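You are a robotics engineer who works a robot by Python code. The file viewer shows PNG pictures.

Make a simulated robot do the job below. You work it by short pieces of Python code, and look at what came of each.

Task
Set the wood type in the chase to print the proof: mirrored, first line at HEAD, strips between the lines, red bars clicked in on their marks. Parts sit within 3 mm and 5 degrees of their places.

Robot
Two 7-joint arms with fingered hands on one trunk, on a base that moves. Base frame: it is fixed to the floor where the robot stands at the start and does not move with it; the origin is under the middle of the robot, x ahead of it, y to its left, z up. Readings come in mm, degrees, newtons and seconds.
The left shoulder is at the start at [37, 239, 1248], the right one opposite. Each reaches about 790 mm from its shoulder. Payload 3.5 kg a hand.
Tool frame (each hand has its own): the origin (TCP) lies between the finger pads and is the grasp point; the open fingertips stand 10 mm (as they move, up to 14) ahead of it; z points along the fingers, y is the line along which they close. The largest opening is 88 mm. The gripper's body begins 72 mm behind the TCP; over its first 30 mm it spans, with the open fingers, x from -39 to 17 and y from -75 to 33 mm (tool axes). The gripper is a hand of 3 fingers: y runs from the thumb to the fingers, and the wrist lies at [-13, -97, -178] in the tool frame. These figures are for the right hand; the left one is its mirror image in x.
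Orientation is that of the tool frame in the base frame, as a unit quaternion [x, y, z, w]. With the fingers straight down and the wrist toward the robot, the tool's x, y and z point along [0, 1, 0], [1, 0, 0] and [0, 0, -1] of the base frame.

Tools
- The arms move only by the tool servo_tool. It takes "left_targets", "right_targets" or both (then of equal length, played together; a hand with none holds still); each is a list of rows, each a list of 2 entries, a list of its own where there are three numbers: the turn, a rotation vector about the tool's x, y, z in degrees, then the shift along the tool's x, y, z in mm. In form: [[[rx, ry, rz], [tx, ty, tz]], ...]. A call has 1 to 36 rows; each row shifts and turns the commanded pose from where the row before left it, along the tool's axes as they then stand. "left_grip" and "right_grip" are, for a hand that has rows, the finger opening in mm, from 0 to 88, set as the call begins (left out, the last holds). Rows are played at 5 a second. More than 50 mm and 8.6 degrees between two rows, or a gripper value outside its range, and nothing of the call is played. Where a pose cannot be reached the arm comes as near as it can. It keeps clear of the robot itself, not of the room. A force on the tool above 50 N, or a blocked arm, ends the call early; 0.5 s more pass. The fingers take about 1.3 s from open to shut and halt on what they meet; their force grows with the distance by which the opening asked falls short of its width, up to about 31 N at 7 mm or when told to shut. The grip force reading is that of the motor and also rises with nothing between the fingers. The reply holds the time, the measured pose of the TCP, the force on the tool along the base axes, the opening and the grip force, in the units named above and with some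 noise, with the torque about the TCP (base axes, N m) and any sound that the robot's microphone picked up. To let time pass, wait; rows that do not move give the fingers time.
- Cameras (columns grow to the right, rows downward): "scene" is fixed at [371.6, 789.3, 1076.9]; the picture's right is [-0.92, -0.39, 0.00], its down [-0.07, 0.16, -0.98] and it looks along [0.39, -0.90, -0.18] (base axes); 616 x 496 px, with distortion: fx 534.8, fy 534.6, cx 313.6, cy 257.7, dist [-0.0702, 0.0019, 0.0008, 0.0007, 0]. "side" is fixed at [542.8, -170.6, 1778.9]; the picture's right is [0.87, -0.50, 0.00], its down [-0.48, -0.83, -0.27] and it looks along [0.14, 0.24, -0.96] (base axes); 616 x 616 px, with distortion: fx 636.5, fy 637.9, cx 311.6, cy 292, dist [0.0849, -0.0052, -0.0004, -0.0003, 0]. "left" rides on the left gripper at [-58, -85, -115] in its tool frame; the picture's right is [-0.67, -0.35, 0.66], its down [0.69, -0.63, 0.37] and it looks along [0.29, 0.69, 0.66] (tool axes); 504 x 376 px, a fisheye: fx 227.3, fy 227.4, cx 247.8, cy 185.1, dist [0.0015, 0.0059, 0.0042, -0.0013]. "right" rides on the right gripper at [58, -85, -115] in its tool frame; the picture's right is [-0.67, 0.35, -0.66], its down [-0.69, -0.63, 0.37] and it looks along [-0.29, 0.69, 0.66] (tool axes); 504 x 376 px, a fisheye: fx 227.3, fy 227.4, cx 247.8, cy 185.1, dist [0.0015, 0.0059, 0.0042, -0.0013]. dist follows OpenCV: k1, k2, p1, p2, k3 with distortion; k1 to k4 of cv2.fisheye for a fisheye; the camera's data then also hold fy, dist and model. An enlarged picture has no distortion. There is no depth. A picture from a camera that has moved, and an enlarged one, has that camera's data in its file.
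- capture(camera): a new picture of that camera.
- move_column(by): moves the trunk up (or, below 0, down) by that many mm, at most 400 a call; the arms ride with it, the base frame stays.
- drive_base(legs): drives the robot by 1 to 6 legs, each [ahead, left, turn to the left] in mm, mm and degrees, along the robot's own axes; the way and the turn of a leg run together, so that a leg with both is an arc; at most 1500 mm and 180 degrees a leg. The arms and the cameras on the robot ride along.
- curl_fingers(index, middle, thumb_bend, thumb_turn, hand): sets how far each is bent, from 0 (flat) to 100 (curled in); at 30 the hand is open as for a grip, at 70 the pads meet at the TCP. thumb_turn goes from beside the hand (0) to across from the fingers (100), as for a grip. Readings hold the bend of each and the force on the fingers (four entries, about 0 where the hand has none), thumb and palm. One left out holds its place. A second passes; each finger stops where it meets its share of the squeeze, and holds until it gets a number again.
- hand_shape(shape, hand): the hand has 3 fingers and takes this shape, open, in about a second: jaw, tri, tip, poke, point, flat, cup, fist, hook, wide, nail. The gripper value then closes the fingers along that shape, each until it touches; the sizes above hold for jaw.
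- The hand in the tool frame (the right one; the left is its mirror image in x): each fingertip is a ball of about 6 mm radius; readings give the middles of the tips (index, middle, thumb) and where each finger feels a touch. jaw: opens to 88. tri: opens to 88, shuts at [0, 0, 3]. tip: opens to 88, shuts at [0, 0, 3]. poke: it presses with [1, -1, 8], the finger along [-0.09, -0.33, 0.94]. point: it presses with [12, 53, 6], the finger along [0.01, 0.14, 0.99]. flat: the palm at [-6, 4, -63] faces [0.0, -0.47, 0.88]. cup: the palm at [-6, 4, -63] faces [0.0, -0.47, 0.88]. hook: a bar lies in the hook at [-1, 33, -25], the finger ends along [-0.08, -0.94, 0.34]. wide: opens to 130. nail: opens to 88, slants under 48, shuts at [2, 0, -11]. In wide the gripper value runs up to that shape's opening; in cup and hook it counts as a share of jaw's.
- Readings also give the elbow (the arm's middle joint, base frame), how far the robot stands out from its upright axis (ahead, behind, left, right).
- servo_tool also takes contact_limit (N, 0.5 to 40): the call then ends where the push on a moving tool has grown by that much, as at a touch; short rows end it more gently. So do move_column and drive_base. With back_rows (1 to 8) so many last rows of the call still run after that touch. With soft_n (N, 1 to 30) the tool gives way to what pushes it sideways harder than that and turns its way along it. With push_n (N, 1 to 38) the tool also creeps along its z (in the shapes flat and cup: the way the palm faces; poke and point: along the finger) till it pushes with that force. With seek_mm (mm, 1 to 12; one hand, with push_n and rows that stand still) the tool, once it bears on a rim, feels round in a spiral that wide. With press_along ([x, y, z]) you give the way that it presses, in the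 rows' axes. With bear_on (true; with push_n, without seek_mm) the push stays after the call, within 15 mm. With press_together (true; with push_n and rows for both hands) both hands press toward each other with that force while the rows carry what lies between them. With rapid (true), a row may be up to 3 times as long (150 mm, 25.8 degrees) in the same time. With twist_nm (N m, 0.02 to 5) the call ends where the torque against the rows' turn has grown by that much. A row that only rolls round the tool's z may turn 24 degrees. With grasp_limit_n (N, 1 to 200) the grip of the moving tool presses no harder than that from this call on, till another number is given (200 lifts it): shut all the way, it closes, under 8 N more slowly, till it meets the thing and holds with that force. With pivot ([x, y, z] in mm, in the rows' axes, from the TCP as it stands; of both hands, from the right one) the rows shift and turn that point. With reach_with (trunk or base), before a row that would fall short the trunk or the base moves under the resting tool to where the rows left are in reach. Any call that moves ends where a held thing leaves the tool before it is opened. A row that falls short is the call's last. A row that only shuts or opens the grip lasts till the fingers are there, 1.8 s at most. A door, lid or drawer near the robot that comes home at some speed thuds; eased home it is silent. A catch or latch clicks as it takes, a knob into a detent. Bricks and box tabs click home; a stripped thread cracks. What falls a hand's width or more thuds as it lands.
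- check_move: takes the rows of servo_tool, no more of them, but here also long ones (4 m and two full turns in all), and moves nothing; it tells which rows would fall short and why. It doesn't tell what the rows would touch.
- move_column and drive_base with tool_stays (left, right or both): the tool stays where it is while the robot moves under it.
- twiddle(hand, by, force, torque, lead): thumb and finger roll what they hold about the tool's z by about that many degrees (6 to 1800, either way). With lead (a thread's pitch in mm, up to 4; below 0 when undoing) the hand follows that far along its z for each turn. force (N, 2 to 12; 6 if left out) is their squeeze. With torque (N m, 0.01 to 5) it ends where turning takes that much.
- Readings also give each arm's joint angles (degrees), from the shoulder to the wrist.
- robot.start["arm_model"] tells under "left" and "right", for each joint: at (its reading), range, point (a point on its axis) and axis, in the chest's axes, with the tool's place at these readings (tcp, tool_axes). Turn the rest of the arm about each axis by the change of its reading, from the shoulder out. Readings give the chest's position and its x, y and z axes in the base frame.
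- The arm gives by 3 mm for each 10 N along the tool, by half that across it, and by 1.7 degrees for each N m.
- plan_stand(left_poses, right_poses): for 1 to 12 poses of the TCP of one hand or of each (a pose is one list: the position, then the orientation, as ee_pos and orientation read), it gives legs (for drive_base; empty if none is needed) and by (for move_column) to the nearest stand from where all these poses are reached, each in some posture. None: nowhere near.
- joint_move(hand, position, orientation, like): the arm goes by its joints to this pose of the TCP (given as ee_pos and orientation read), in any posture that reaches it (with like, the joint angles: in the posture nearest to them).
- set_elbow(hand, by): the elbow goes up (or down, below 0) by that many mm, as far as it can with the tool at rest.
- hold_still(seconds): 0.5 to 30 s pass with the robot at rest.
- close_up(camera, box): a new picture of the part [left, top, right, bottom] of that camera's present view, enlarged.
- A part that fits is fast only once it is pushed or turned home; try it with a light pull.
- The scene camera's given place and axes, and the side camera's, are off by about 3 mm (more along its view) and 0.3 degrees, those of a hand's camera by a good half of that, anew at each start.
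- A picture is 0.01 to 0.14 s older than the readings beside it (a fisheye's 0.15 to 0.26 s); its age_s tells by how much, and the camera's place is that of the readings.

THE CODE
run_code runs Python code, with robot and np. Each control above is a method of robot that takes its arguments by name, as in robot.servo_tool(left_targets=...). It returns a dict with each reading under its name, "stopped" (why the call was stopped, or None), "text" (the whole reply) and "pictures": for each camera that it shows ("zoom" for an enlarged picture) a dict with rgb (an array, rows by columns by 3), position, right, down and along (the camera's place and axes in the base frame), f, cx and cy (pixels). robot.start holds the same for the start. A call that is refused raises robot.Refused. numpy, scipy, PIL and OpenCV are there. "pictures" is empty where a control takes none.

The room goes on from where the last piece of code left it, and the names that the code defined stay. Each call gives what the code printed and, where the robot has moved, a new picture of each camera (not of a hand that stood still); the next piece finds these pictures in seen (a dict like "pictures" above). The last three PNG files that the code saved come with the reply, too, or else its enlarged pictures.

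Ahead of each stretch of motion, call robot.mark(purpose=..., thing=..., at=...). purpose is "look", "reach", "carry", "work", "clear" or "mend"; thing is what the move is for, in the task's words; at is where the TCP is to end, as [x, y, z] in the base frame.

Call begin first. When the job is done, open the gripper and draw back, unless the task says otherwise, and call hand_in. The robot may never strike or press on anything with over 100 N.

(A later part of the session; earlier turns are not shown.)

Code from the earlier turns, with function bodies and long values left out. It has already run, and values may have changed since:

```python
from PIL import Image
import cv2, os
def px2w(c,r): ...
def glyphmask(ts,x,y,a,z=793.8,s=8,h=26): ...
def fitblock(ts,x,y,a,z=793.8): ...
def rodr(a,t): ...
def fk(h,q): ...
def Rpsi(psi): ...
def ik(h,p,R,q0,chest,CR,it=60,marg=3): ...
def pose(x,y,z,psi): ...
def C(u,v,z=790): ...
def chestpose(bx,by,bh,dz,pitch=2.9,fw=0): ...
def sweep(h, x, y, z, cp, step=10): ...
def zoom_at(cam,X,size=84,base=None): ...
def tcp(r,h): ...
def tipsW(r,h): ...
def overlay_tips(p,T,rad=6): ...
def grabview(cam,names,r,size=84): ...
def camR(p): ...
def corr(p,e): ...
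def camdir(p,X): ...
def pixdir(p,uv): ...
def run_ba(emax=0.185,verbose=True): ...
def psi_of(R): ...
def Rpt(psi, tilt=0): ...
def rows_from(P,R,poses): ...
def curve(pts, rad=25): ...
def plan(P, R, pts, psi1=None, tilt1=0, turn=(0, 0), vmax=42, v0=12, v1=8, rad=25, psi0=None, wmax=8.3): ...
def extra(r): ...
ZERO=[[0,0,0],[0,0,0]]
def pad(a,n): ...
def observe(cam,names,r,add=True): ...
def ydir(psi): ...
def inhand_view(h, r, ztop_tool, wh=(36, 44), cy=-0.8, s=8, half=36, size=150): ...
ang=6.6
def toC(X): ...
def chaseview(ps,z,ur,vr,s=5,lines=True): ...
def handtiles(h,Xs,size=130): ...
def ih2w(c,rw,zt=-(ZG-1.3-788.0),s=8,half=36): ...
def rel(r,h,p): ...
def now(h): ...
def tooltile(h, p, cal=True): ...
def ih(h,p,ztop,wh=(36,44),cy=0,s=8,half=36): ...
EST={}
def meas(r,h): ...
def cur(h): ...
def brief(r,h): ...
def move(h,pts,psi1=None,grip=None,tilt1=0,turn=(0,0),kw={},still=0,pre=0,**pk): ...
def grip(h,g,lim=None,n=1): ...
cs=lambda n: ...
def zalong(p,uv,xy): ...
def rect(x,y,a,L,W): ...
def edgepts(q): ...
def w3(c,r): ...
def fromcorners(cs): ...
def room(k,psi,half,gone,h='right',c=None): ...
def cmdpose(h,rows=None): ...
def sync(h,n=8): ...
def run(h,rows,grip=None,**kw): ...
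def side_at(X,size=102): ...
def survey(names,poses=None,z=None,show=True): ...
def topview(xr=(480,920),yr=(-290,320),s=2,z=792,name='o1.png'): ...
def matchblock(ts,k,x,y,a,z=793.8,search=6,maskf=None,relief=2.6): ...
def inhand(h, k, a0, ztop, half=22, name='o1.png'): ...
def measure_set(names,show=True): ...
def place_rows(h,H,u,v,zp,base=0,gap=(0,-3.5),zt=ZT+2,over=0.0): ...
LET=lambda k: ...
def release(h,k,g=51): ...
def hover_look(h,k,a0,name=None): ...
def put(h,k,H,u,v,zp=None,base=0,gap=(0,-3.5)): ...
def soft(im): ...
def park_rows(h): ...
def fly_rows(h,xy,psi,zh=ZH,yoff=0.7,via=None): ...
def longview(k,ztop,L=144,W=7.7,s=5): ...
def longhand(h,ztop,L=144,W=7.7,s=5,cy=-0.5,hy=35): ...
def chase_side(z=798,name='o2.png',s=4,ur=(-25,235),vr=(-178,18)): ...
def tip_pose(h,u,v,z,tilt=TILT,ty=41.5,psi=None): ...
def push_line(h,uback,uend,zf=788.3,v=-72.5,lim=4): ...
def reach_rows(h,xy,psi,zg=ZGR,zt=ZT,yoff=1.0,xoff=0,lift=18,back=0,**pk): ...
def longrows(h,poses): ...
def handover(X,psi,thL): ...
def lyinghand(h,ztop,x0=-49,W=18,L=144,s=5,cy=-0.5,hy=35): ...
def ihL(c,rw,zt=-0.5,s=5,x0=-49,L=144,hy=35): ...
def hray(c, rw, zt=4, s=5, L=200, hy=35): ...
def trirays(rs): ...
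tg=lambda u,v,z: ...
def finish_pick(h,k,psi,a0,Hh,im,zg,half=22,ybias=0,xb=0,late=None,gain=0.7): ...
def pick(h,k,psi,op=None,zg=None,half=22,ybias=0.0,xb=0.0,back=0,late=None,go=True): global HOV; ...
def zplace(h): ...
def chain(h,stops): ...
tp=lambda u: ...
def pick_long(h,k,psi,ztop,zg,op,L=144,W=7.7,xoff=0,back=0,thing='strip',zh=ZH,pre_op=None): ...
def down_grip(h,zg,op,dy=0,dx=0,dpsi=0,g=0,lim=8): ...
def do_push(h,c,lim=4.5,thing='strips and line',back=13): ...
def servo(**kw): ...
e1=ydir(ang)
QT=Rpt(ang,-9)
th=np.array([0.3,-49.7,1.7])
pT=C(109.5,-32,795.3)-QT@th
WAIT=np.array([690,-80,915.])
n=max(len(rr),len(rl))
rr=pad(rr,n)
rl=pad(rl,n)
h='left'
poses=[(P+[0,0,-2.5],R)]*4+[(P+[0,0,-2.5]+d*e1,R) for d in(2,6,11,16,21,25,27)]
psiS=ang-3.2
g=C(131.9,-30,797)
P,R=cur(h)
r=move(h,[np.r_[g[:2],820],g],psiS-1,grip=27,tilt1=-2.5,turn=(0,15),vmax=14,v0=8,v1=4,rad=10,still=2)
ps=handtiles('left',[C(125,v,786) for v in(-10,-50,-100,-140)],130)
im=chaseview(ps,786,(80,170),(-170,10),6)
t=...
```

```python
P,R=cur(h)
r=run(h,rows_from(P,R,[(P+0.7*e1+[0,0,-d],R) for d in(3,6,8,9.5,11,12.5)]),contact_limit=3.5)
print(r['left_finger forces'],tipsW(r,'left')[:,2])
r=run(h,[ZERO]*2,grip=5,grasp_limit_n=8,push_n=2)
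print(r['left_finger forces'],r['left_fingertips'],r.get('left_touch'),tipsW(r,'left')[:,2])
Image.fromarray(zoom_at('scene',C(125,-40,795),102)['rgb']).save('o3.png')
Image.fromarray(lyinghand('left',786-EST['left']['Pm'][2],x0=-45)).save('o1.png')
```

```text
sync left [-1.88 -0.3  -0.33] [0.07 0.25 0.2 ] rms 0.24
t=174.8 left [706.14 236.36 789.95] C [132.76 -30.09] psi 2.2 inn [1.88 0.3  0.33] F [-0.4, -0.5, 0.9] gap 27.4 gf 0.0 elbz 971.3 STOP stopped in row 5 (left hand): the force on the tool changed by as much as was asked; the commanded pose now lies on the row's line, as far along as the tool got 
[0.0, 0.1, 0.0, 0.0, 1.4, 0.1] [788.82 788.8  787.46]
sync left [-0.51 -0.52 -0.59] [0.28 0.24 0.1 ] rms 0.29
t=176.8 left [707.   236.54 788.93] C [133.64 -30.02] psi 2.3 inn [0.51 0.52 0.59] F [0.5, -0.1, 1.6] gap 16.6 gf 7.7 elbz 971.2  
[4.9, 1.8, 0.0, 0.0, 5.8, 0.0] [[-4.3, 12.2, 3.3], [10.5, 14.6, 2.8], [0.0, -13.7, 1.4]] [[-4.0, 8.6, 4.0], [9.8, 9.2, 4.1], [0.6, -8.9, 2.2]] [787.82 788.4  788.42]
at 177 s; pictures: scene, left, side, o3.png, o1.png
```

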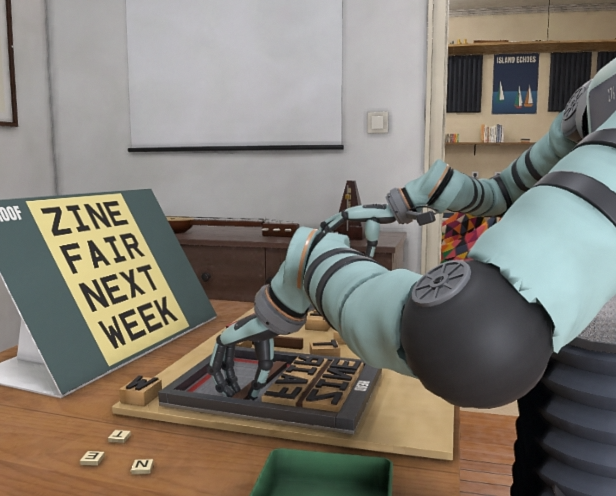

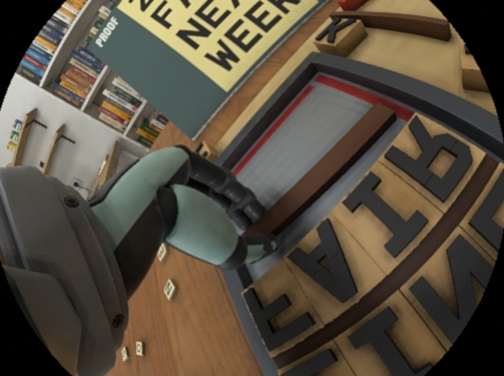

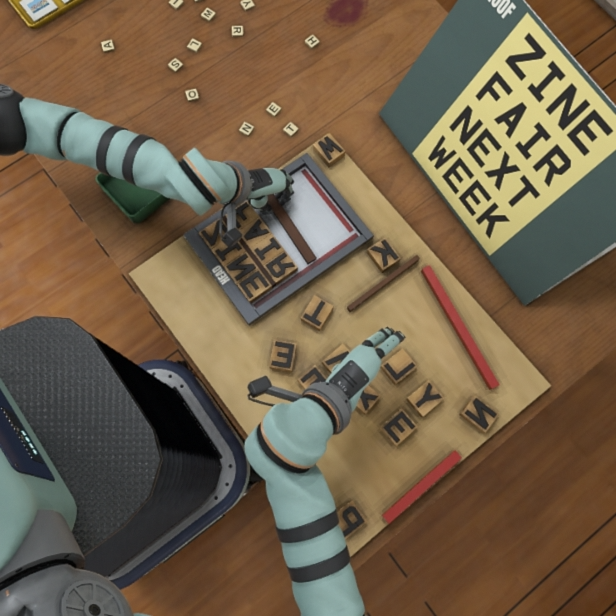

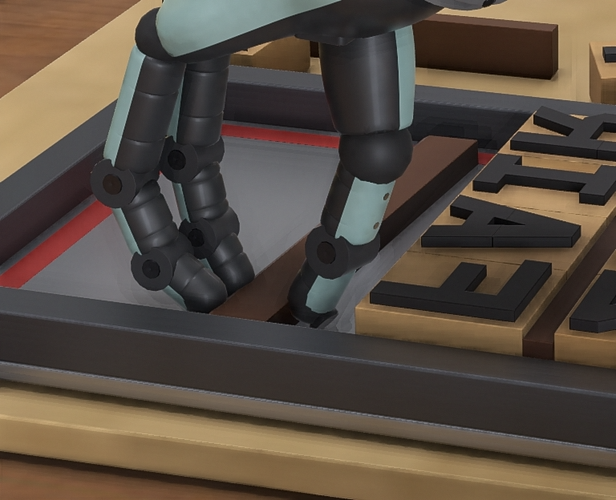

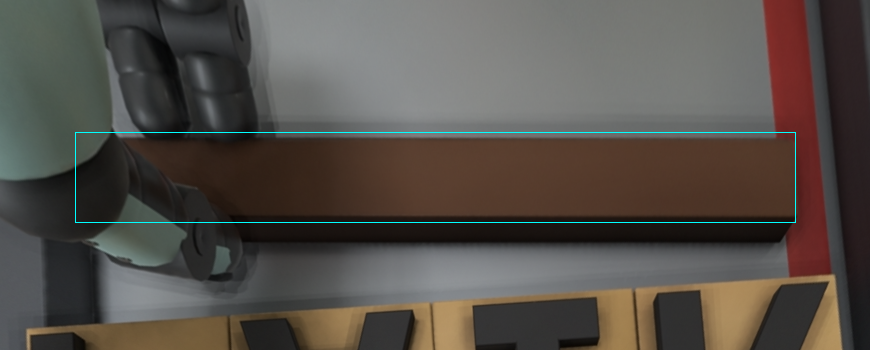

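```python
P,R=cur(h)
robot.mark(purpose='mend',thing='strip',at=(P+[0,0,14]).round().tolist())
r=run(h,rows_from(P,R,[(P+[0,0,d],R) for d in(3,8,14)])+[ZERO]*2)
print(r['left_finger forces'],r['left_fingertips'],r.get('left_touch'))
Image.fromarray(zoom_at('scene',C(125,-40,800),102)['rgb']).save('o3.png')
Image.fromarray(lyinghand('left',-3.5,x0=-45)).save('o1.png')
```

```text
sync left [-0.22  0.26 -0.73] [-0.04  0.01  0.  ] rms 0.24
t=178.0 left [706.28 237.   800.77] C [132.97 -29.48] psi 2.5 inn [ 0.22 -0.26  0.73] F [-0.9, -0.8, -0.1] gap 9.8 gf 8.2 elbz 974.8 STOP stopped in row 5 (left hand): the held thing left the tool; the commanded pose is now the measured one 
[0.0, 0.0, 0.0, 0.0, 0.0, 0.1] [[-5.0, 8.8, 2.6], [8.6, 12.0, 1.7], [-0.8, -7.6, 2.2]] None
at 178 s; pictures: scene, left, side, o3.png, o1.png
```

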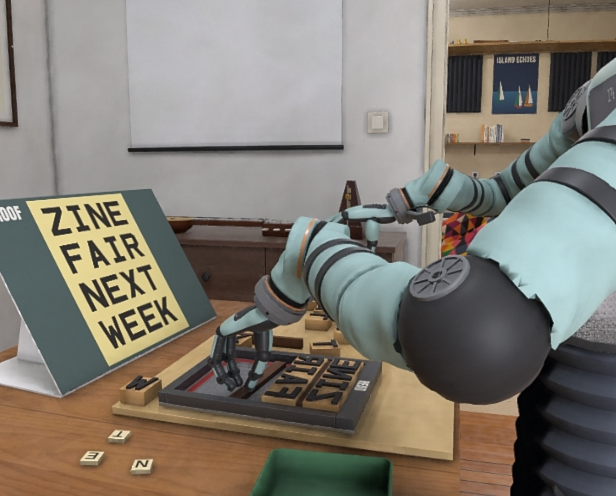

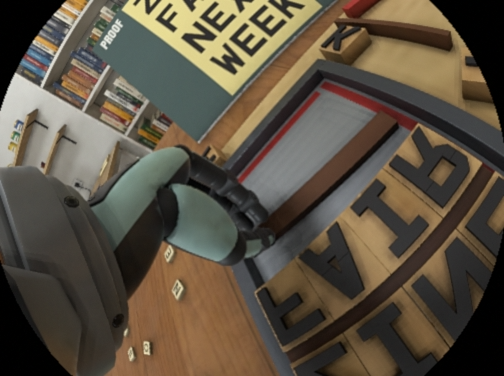

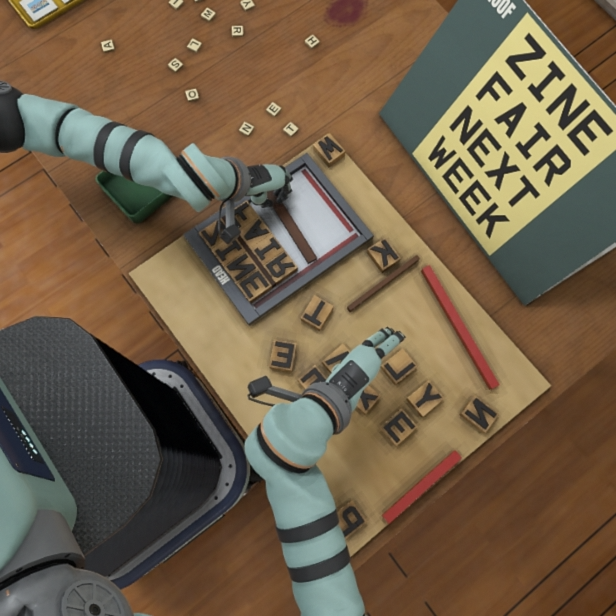

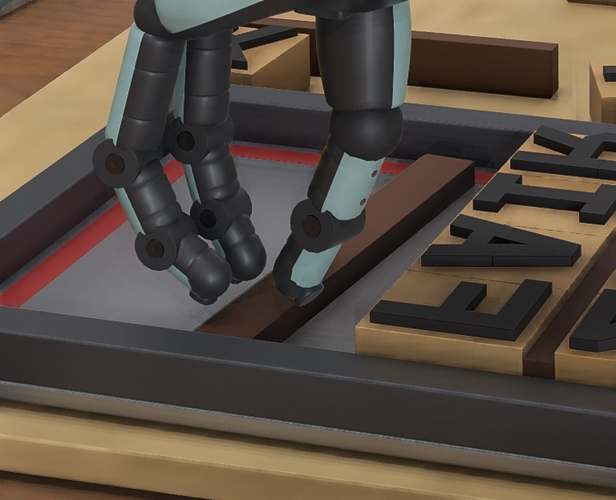

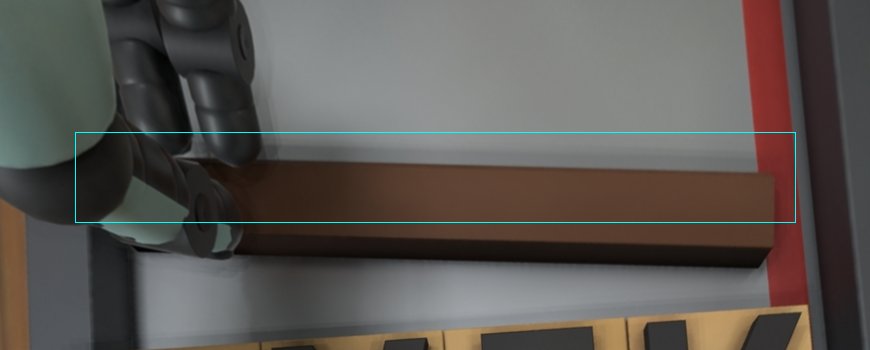

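```python
P,R=cur(h)
robot.mark(purpose='mend',thing='strip',at=C(133,-45,790).round().tolist())
r=move(h,[C(135,-45,820)],ang-5,tilt1=0,v0=10,v1=10)
r=robot.hand_shape(shape='nail',hand='left');LAST=r;print(r['left_fingertips'],r['left_finger_gap'],r['left_shape'])
r=grip(h,28);print(r['left_fingertips'],r['left_bend'])
Image.fromarray(zoom_at('scene',C(130,-45,815),102)['rgb']).save('o3.png')
ps=[side_at(C(125,v,786)) for v in(-30,-120)]
im1=chaseview(ps,786,(80,170),(-170,10),6)
ps=handtiles('left',[C(125,v,786) for v in(-10,-50,-100,-140)],130)
im=chaseview(ps,786,(80,170),(-170,10),6)
for t in tipsW(r,'left'):
    u,v=toC(t);cv2.circle(im,(int((10-v)*6),int((170-u)*6)),36,(255,255,0),1)
Image.fromarray(np.vstack([im1,im])).save('o1.png')
```

```text
t=178.9 left [710.08 221.81 820.  ] C [135. -45.] psi 1.6 inn [-0.74  0.35 -1.25] F [-0.5, -0.6, 0.2] gap 7.0 gf 0.1 elbz 980.8  
[[-1.1, 48.6, 1.8], [7.7, -3.8, -37.7], [-0.1, -48.6, 1.7]] 84.1 nail
t=181.7 left [710.08 221.81 820.  ] C [135. -45.] psi 1.6 inn [-0.97  0.78 -0.94] F [0.4, -0.4, -0.1] gap 29.6 gf 0.1 elbz 981.3  
   fingers [0.0, 0.0, 0.1, 0.0, 0.0, 0.1]
[[-1.2, 20.3, -11.4], [7.8, -3.3, -38.7], [-1.0, -22.4, -11.3]] [69.0, 93.0, 47.0, 100.0]
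at 182 s; pictures: scene, left, side, o3.png, o1.png
```

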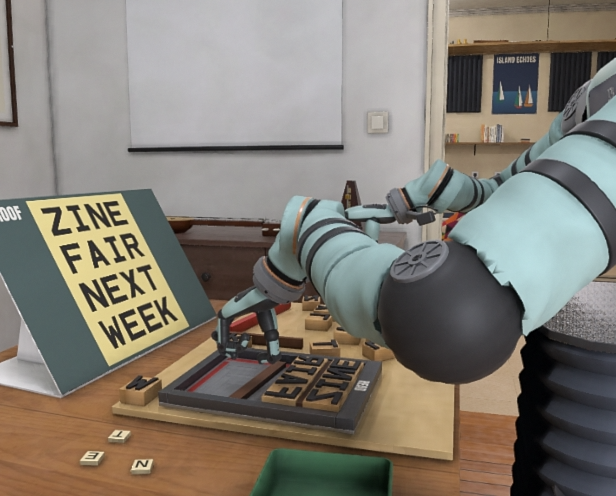

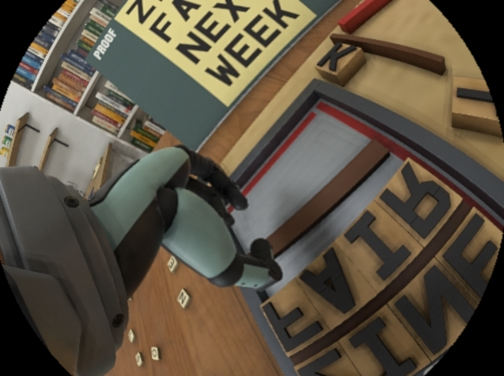

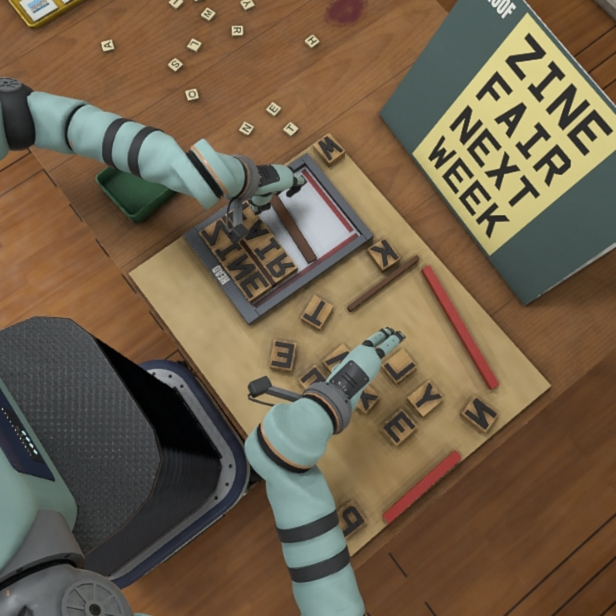

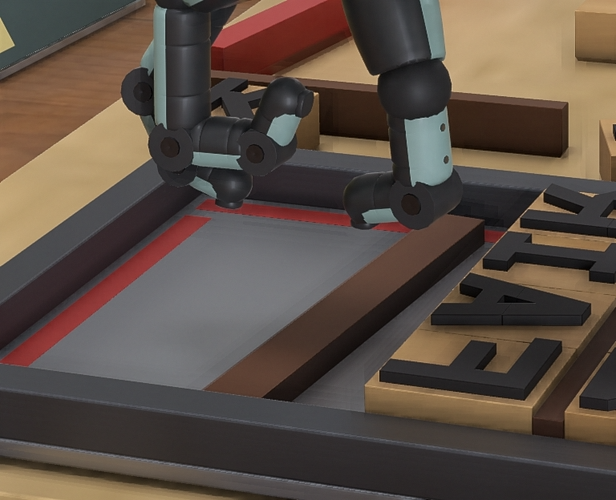

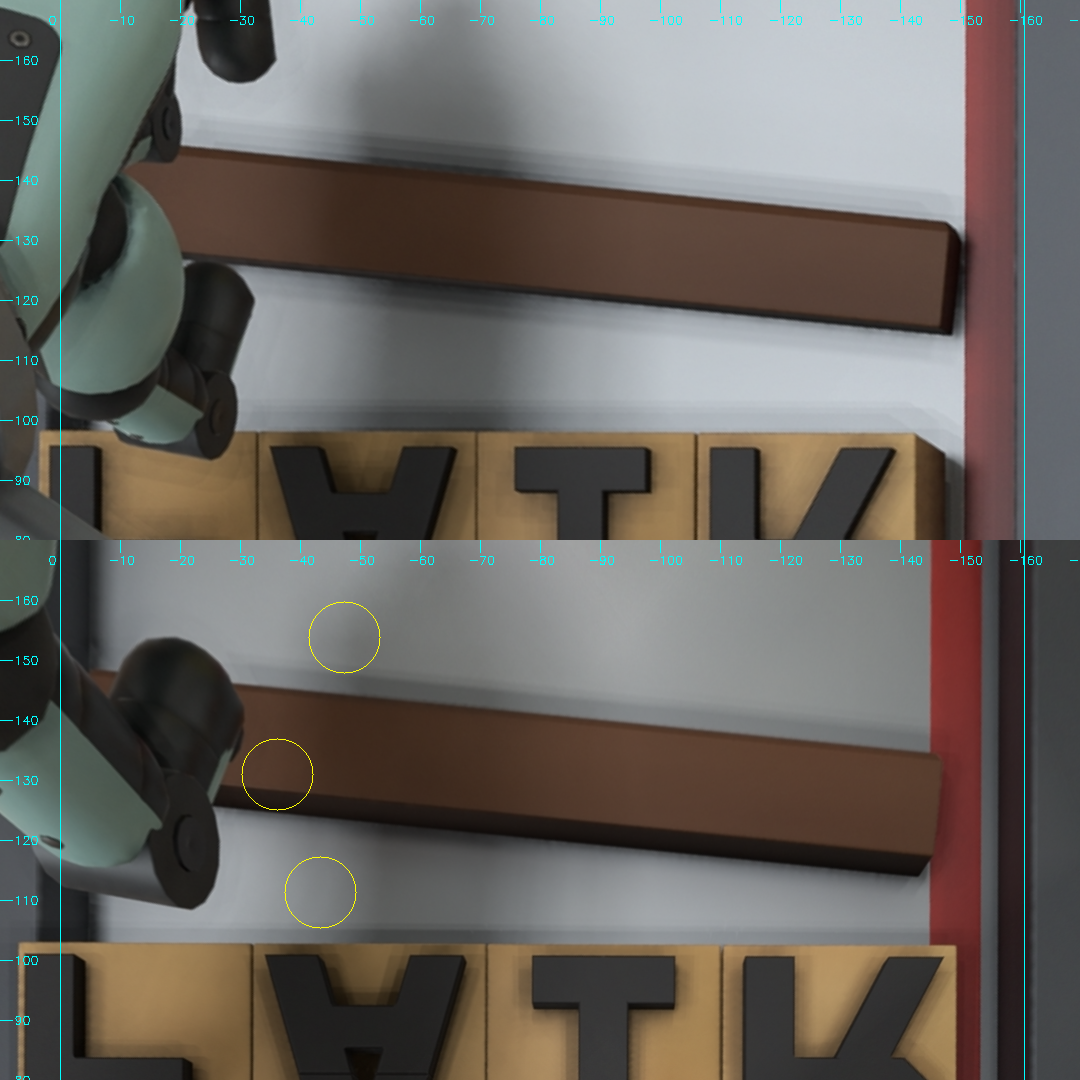

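```python
P,R=cur(h);psiN=ang-5.6
robot.mark(purpose='mend',thing='strip',at=C(164,-77,790).round().tolist())
r=move(h,[C(143,-77,815)],psiN,grip=52,vmax=12,v0=8,v1=5,still=2)
print(r['left_fingertips'],r['left_finger_gap']);T=tipsW(r,h);print([toC(t) for t in T],T[:,2])
Image.fromarray(zoom_at('scene',C(130,-70,805),102)['rgb']).save('o3.png')
```

```text
t=183.0 left [721.7  190.95 815.  ] C [143. -77.] psi 1.0 inn [ 0.51 -0.05  0.6 ] F [0.2, 0.5, 0.2] gap 50.7 gf 0.0 elbz 978.1  
[[0.2, 31.8, -8.0], [7.8, -3.3, -38.7], [0.0, -32.8, -9.1]] 50.7
[array([174.87, -79.88]), array([140.66, -68.88]), array([110.54, -73.92])] [823.9  854.58 825.  ]
at 183 s; pictures: scene, left, side, o3.png
```

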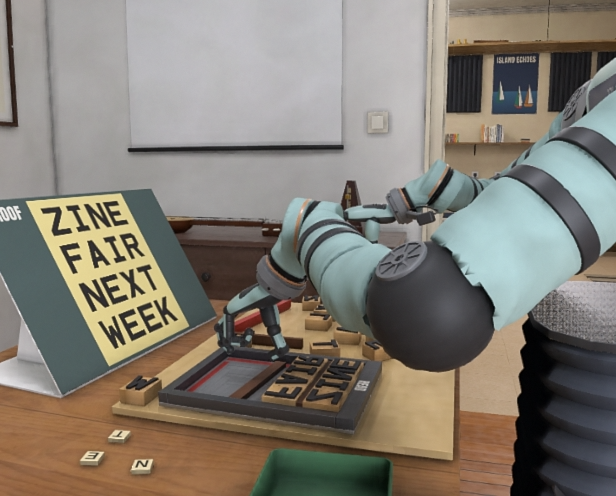

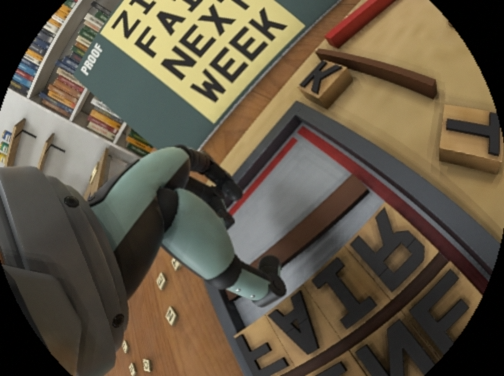

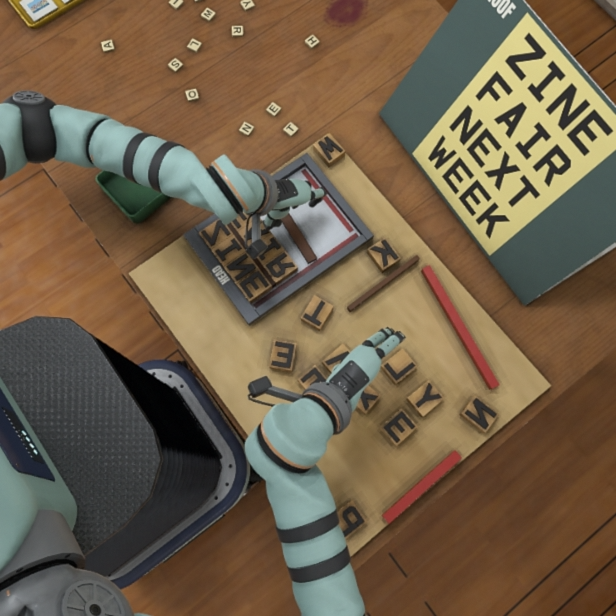

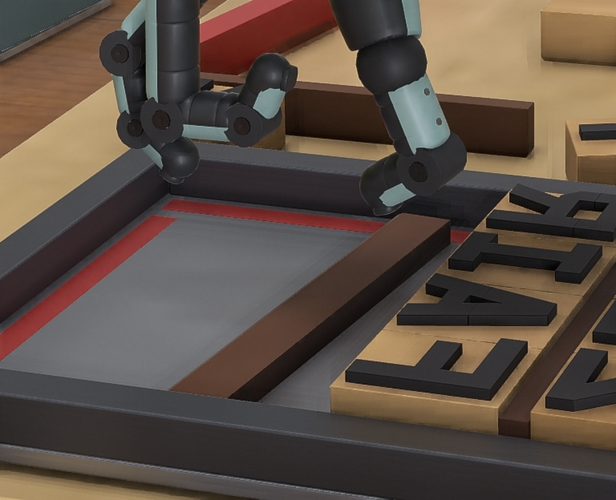

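```python
QT=Rpt(ang,-10);th=np.array([0,-48.6,1.7])
tp=lambda u,v,z:C(u,v,z)-QT@th
P,R=cur(h);a=tp(111,-76,812)
robot.mark(purpose='mend',thing='strip',at=tp(133,-76,787).round().tolist())
poses=plan(P,R,[a],ang,-10,vmax=6,v0=4,v1=4)
poses+=[(tp(111,-76,z),QT) for z in(805,797,791,787.5)]+[(tp(u,-76,786.9),QT) for u in(113,118,124,130,133.5)]+[(tp(130,-75,787.5),QT),(tp(127,-73,792),QT)]
r=run(h,rows_from(P,R,poses)+[ZERO],grip=88)
T=tipsW(r,h);print([toC(t) for t in T],T[:,2])
Image.fromarray(zoom_at('scene',C(140,-70,795),102)['rgb']).save('o3.png')
ps=[side_at(C(145,v,786)) for v in(-30,-120)]
im1=chaseview(ps,786,(90,180),(-170,10),6)
ps=handtiles('left',[C(145,v,786) for v in(-10,-50,-100,-140)],130)
Image.fromarray(np.vstack([im1,chaseview(ps,786,(90,180),(-170,10),6)])).save('o1.png')
```

```text
t=186.2 left [752.6  198.55 802.11] C [174.57 -73.  ] psi 6.6 inn [-0.43  0.47  1.14] F [-0.7, -0.1, -0.5] gap 83.6 gf 0.1 elbz 969.4  
[array([223.4 , -73.19]), array([164.64, -65.58]), array([125.17, -73.16])] [809.39 840.82 793.5 ]
at 186 s; pictures: scene, left, side, o3.png, o1.png
```

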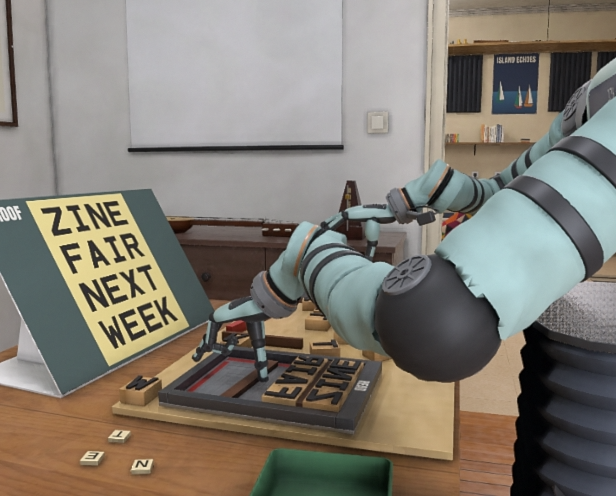

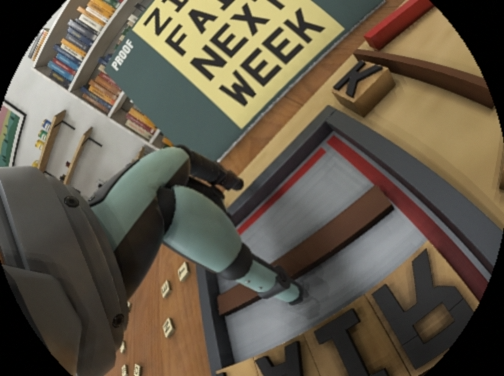

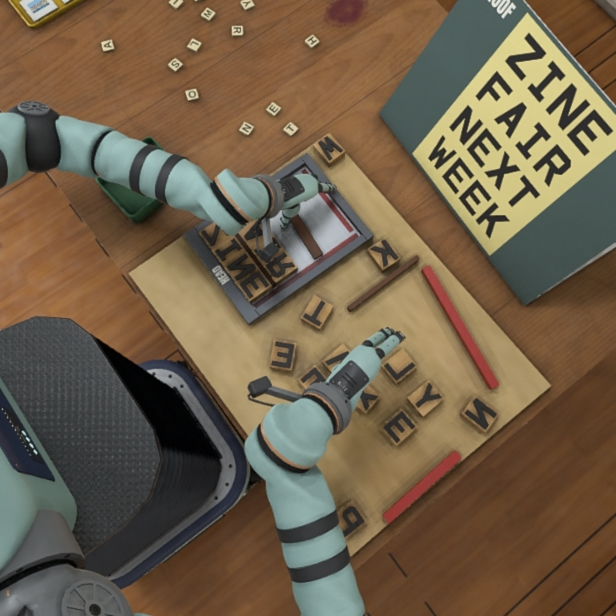

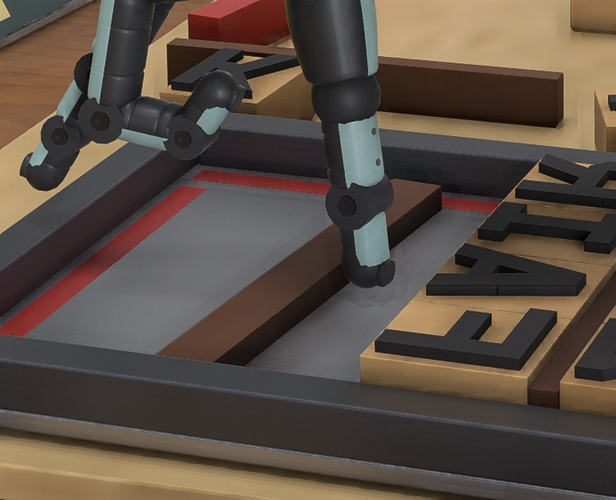

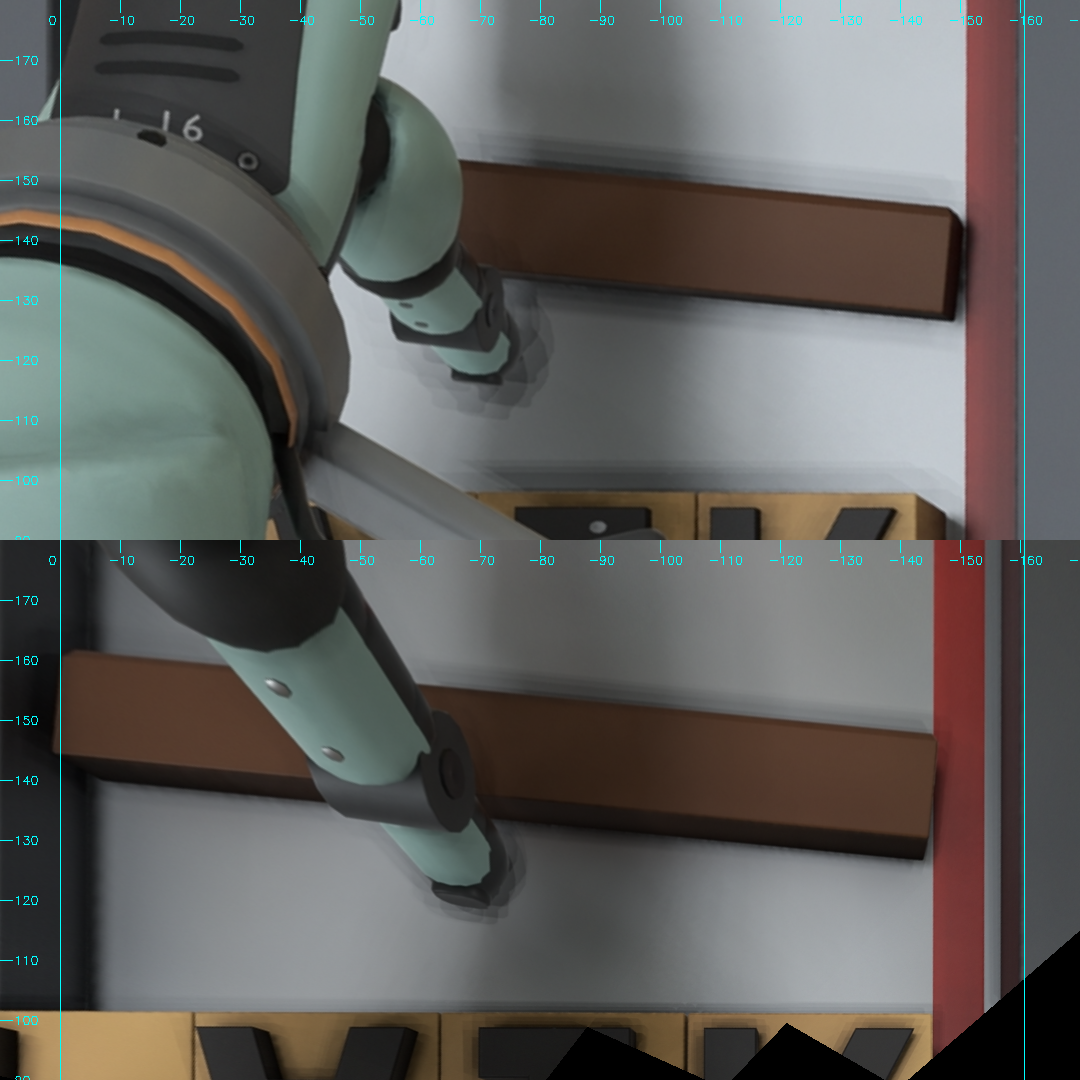

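```python
P,R=cur(h);g=C(149.6,-50,783)
robot.mark(purpose='mend',thing='strip',at=C(149.6,-50,777).round().tolist())
r=move(h,[P+[0,0,12],np.r_[g[:2],812],g],psiN,grip=28,tilt1=0,turn=(5,22),vmax=11,v0=8,v1=4,rad=10,still=2)
print(r['left_fingertips'],r['left_finger forces']);T=tipsW(r,h);print([toC(t) for t in T],T[:,2])
Image.fromarray(zoom_at('scene',C(140,-50,795),102)['rgb']).save('o3.png')
ps=[side_at(C(145,v,786)) for v in(-30,-120)]
im1=chaseview(ps,790,(90,200),(-170,10),6)
Image.fromarray(im1).save('o2.png');Image.fromarray(lyinghand('left',786-EST['left']['Pm'][2],x0=-25,hy=50)).save('o1.png')
```

```text
t=188.2 left [725.15 218.53 783.  ] C [149.6 -50. ] psi 1.0 inn [1.6  0.32 1.4 ] F [-0.6, 0.0, 0.3] gap 28.5 gf 0.1 elbz 975.3  
[[-0.7, 20.2, -10.6], [7.8, -3.3, -38.7], [-0.9, -19.9, -11.9]] [0.0, 0.1, 0.0, 0.1, 0.0, 0.0]
[array([171.44, -53.03]), array([148.84, -42.3 ]), array([131.51, -49.3 ])] [795.33 823.41 796.57]
at 188 s; pictures: scene, left, side, o3.png, o2.png, o1.png
```

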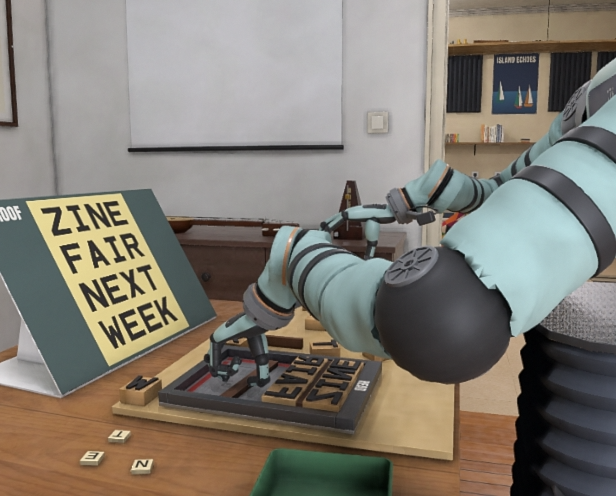

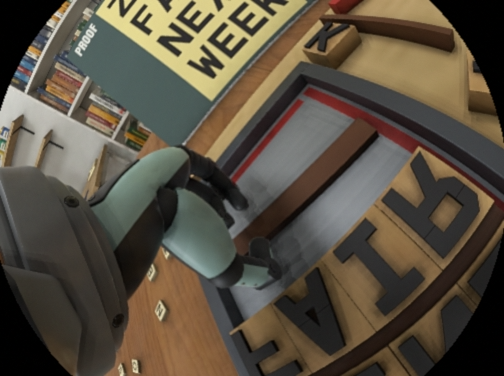

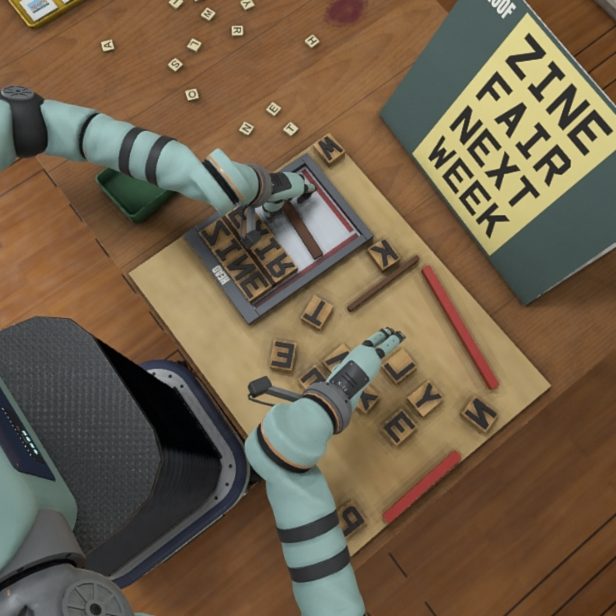

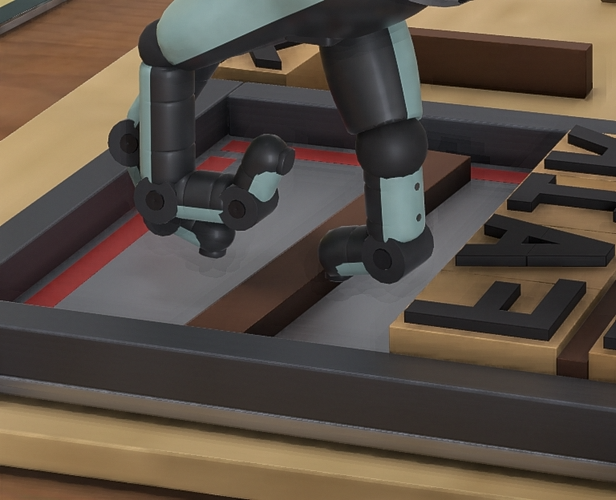

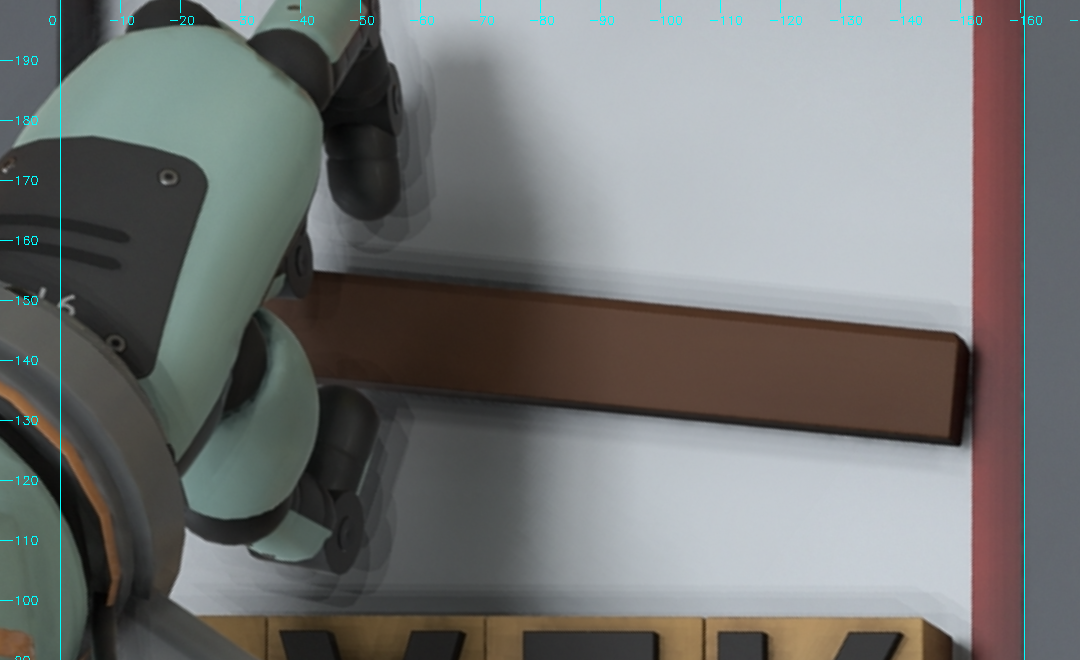

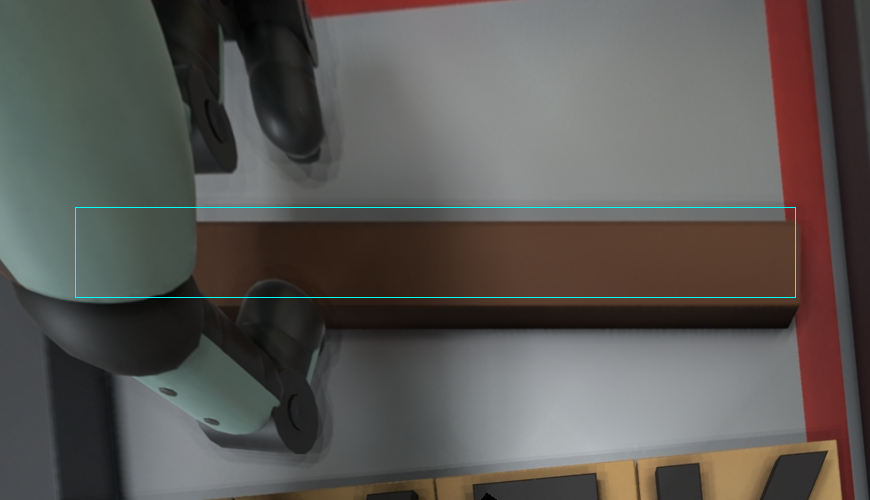

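```python
P,R=cur(h)
r=run(h,rows_from(P,R,[(P-1.6*e1+[0,0,-d],R) for d in(3,6,8,9.5,11,12.5)]),contact_limit=3)
print(r['left_finger forces'],tipsW(r,'left')[:,2])
r=run(h,[ZERO]*2,grip=0,grasp_limit_n=6,push_n=3)
print(r['left_finger forces'],r['left_fingertips'],r.get('left_touch'),tipsW(r,'left')[:,2])
Image.fromarray(zoom_at('scene',C(140,-50,795),102)['rgb']).save('o3.png')
Image.fromarray(lyinghand('left',786-EST['left']['Pm'][2],x0=-25,hy=50)).save('o1.png')
```

```text
sync left [-0.98  0.07 -0.09] [ 0.22  0.11 -0.04] rms 0.25
t=190.0 left [723.36 218.29 773.82] C [147.79 -50.03] psi 1.0 inn [ 0.98 -0.07  0.09] F [-0.6, -0.5, 0.0] gap 27.2 gf 0.2 elbz 970.6 STOP stopped in row 6 (left hand): the force on the tool changed by as much as was asked; the commanded pose now lies on the row's line, as far along as the tool got 
[0.8, 0.0, 0.0, 0.0, 0.1, 0.1] [784.46 813.09 786.24]
sync left [-0.67 -0.06 -1.27] [ 0.29  0.17 -0.03] rms 0.24
t=192.1 left [723.89 217.9  772.96] C [148.27 -50.48] psi 1.0 inn [0.67 0.06 1.27] F [0.4, -0.3, 4.7] gap 13.4 gf 6.5 elbz 970.6  
[9.7, 0.1, 0.0, 0.0, 6.6, 0.0] [[-2.1, 12.8, -10.1], [7.6, -2.9, -48.5], [-1.7, -15.0, -11.1]] [[-2.4, 7.9, -6.6], None, [-1.0, -10.4, -9.5]] [785.56 823.88 786.44]
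at 192 s; pictures: scene, left, side, o3.png, o1.png
```

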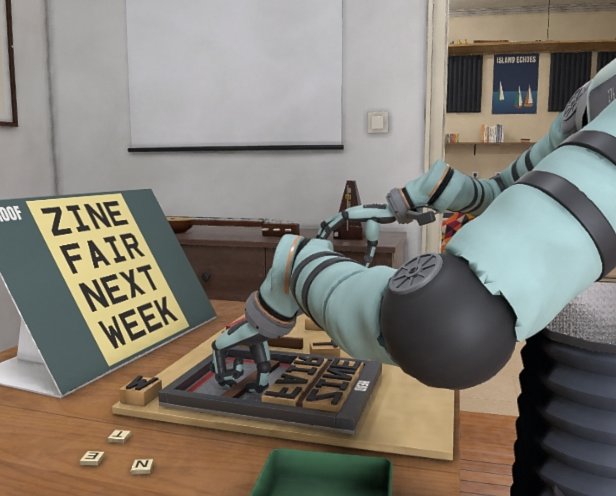

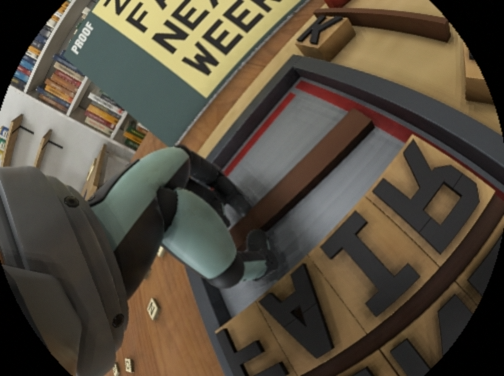

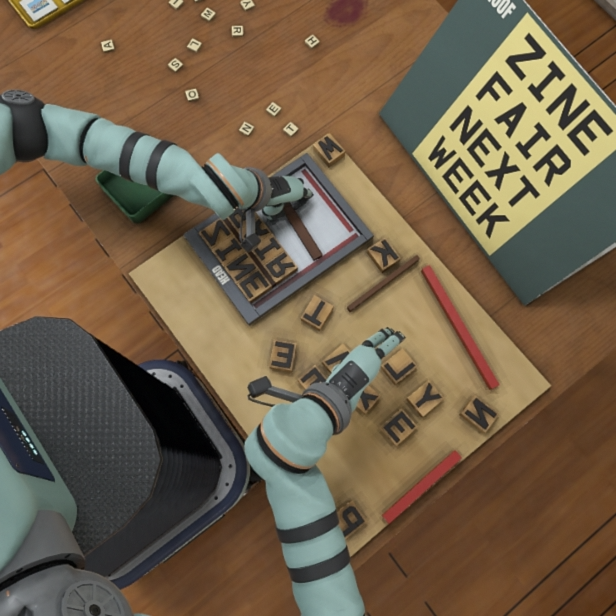

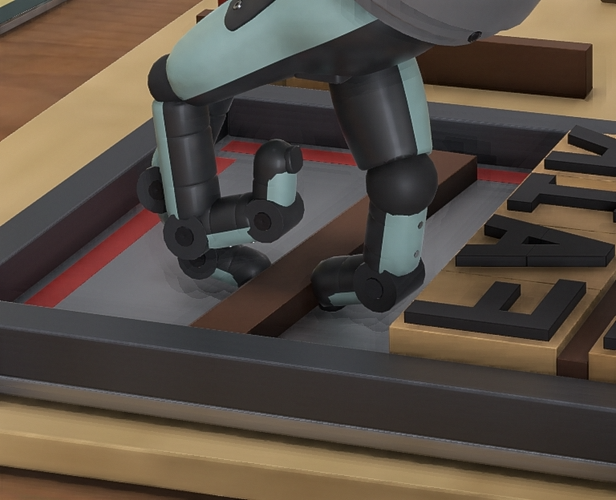

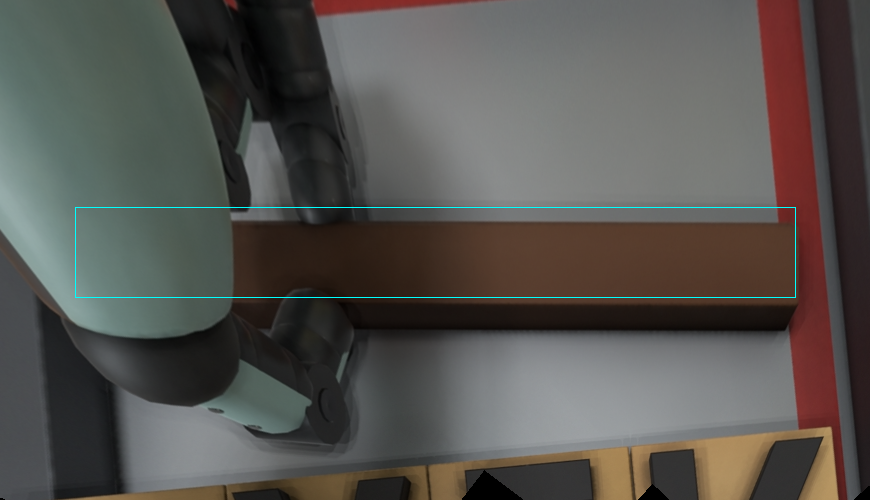

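```python
P,R=cur(h)
robot.mark(purpose='mend',thing='strip',at=(P+[0,0,24]).round().tolist())
r=run(h,rows_from(P,R,[(P+[0,0,d],R) for d in(8,16,24)])+[ZERO]*2)
print(r['left_finger forces'],r['left_fingertips'],r.get('left_touch'))
Image.fromarray(zoom_at('scene',C(140,-50,805),102)['rgb']).save('o3.png')
Image.fromarray(lyinghand('left',11.5,x0=-25,hy=50)).save('o1.png')
```

```text
t=193.3 left [723.89 217.9  796.96] C [148.27 -50.48] psi 1.0 inn [ 0.94  1.02 -0.23] F [0.5, 0.0, -0.7] gap 13.8 gf 6.1 elbz 981.0  
[5.4, 0.0, 0.0, 0.0, 5.5, 0.1] [[-3.2, 11.8, -9.6], [7.8, -1.9, -48.8], [-1.7, -15.0, -11.1]] [[-0.6, 9.1, -8.4], None, [-1.9, -9.4, -11.1]]
at 193 s; pictures: scene, left, side, o3.png, o1.png
```

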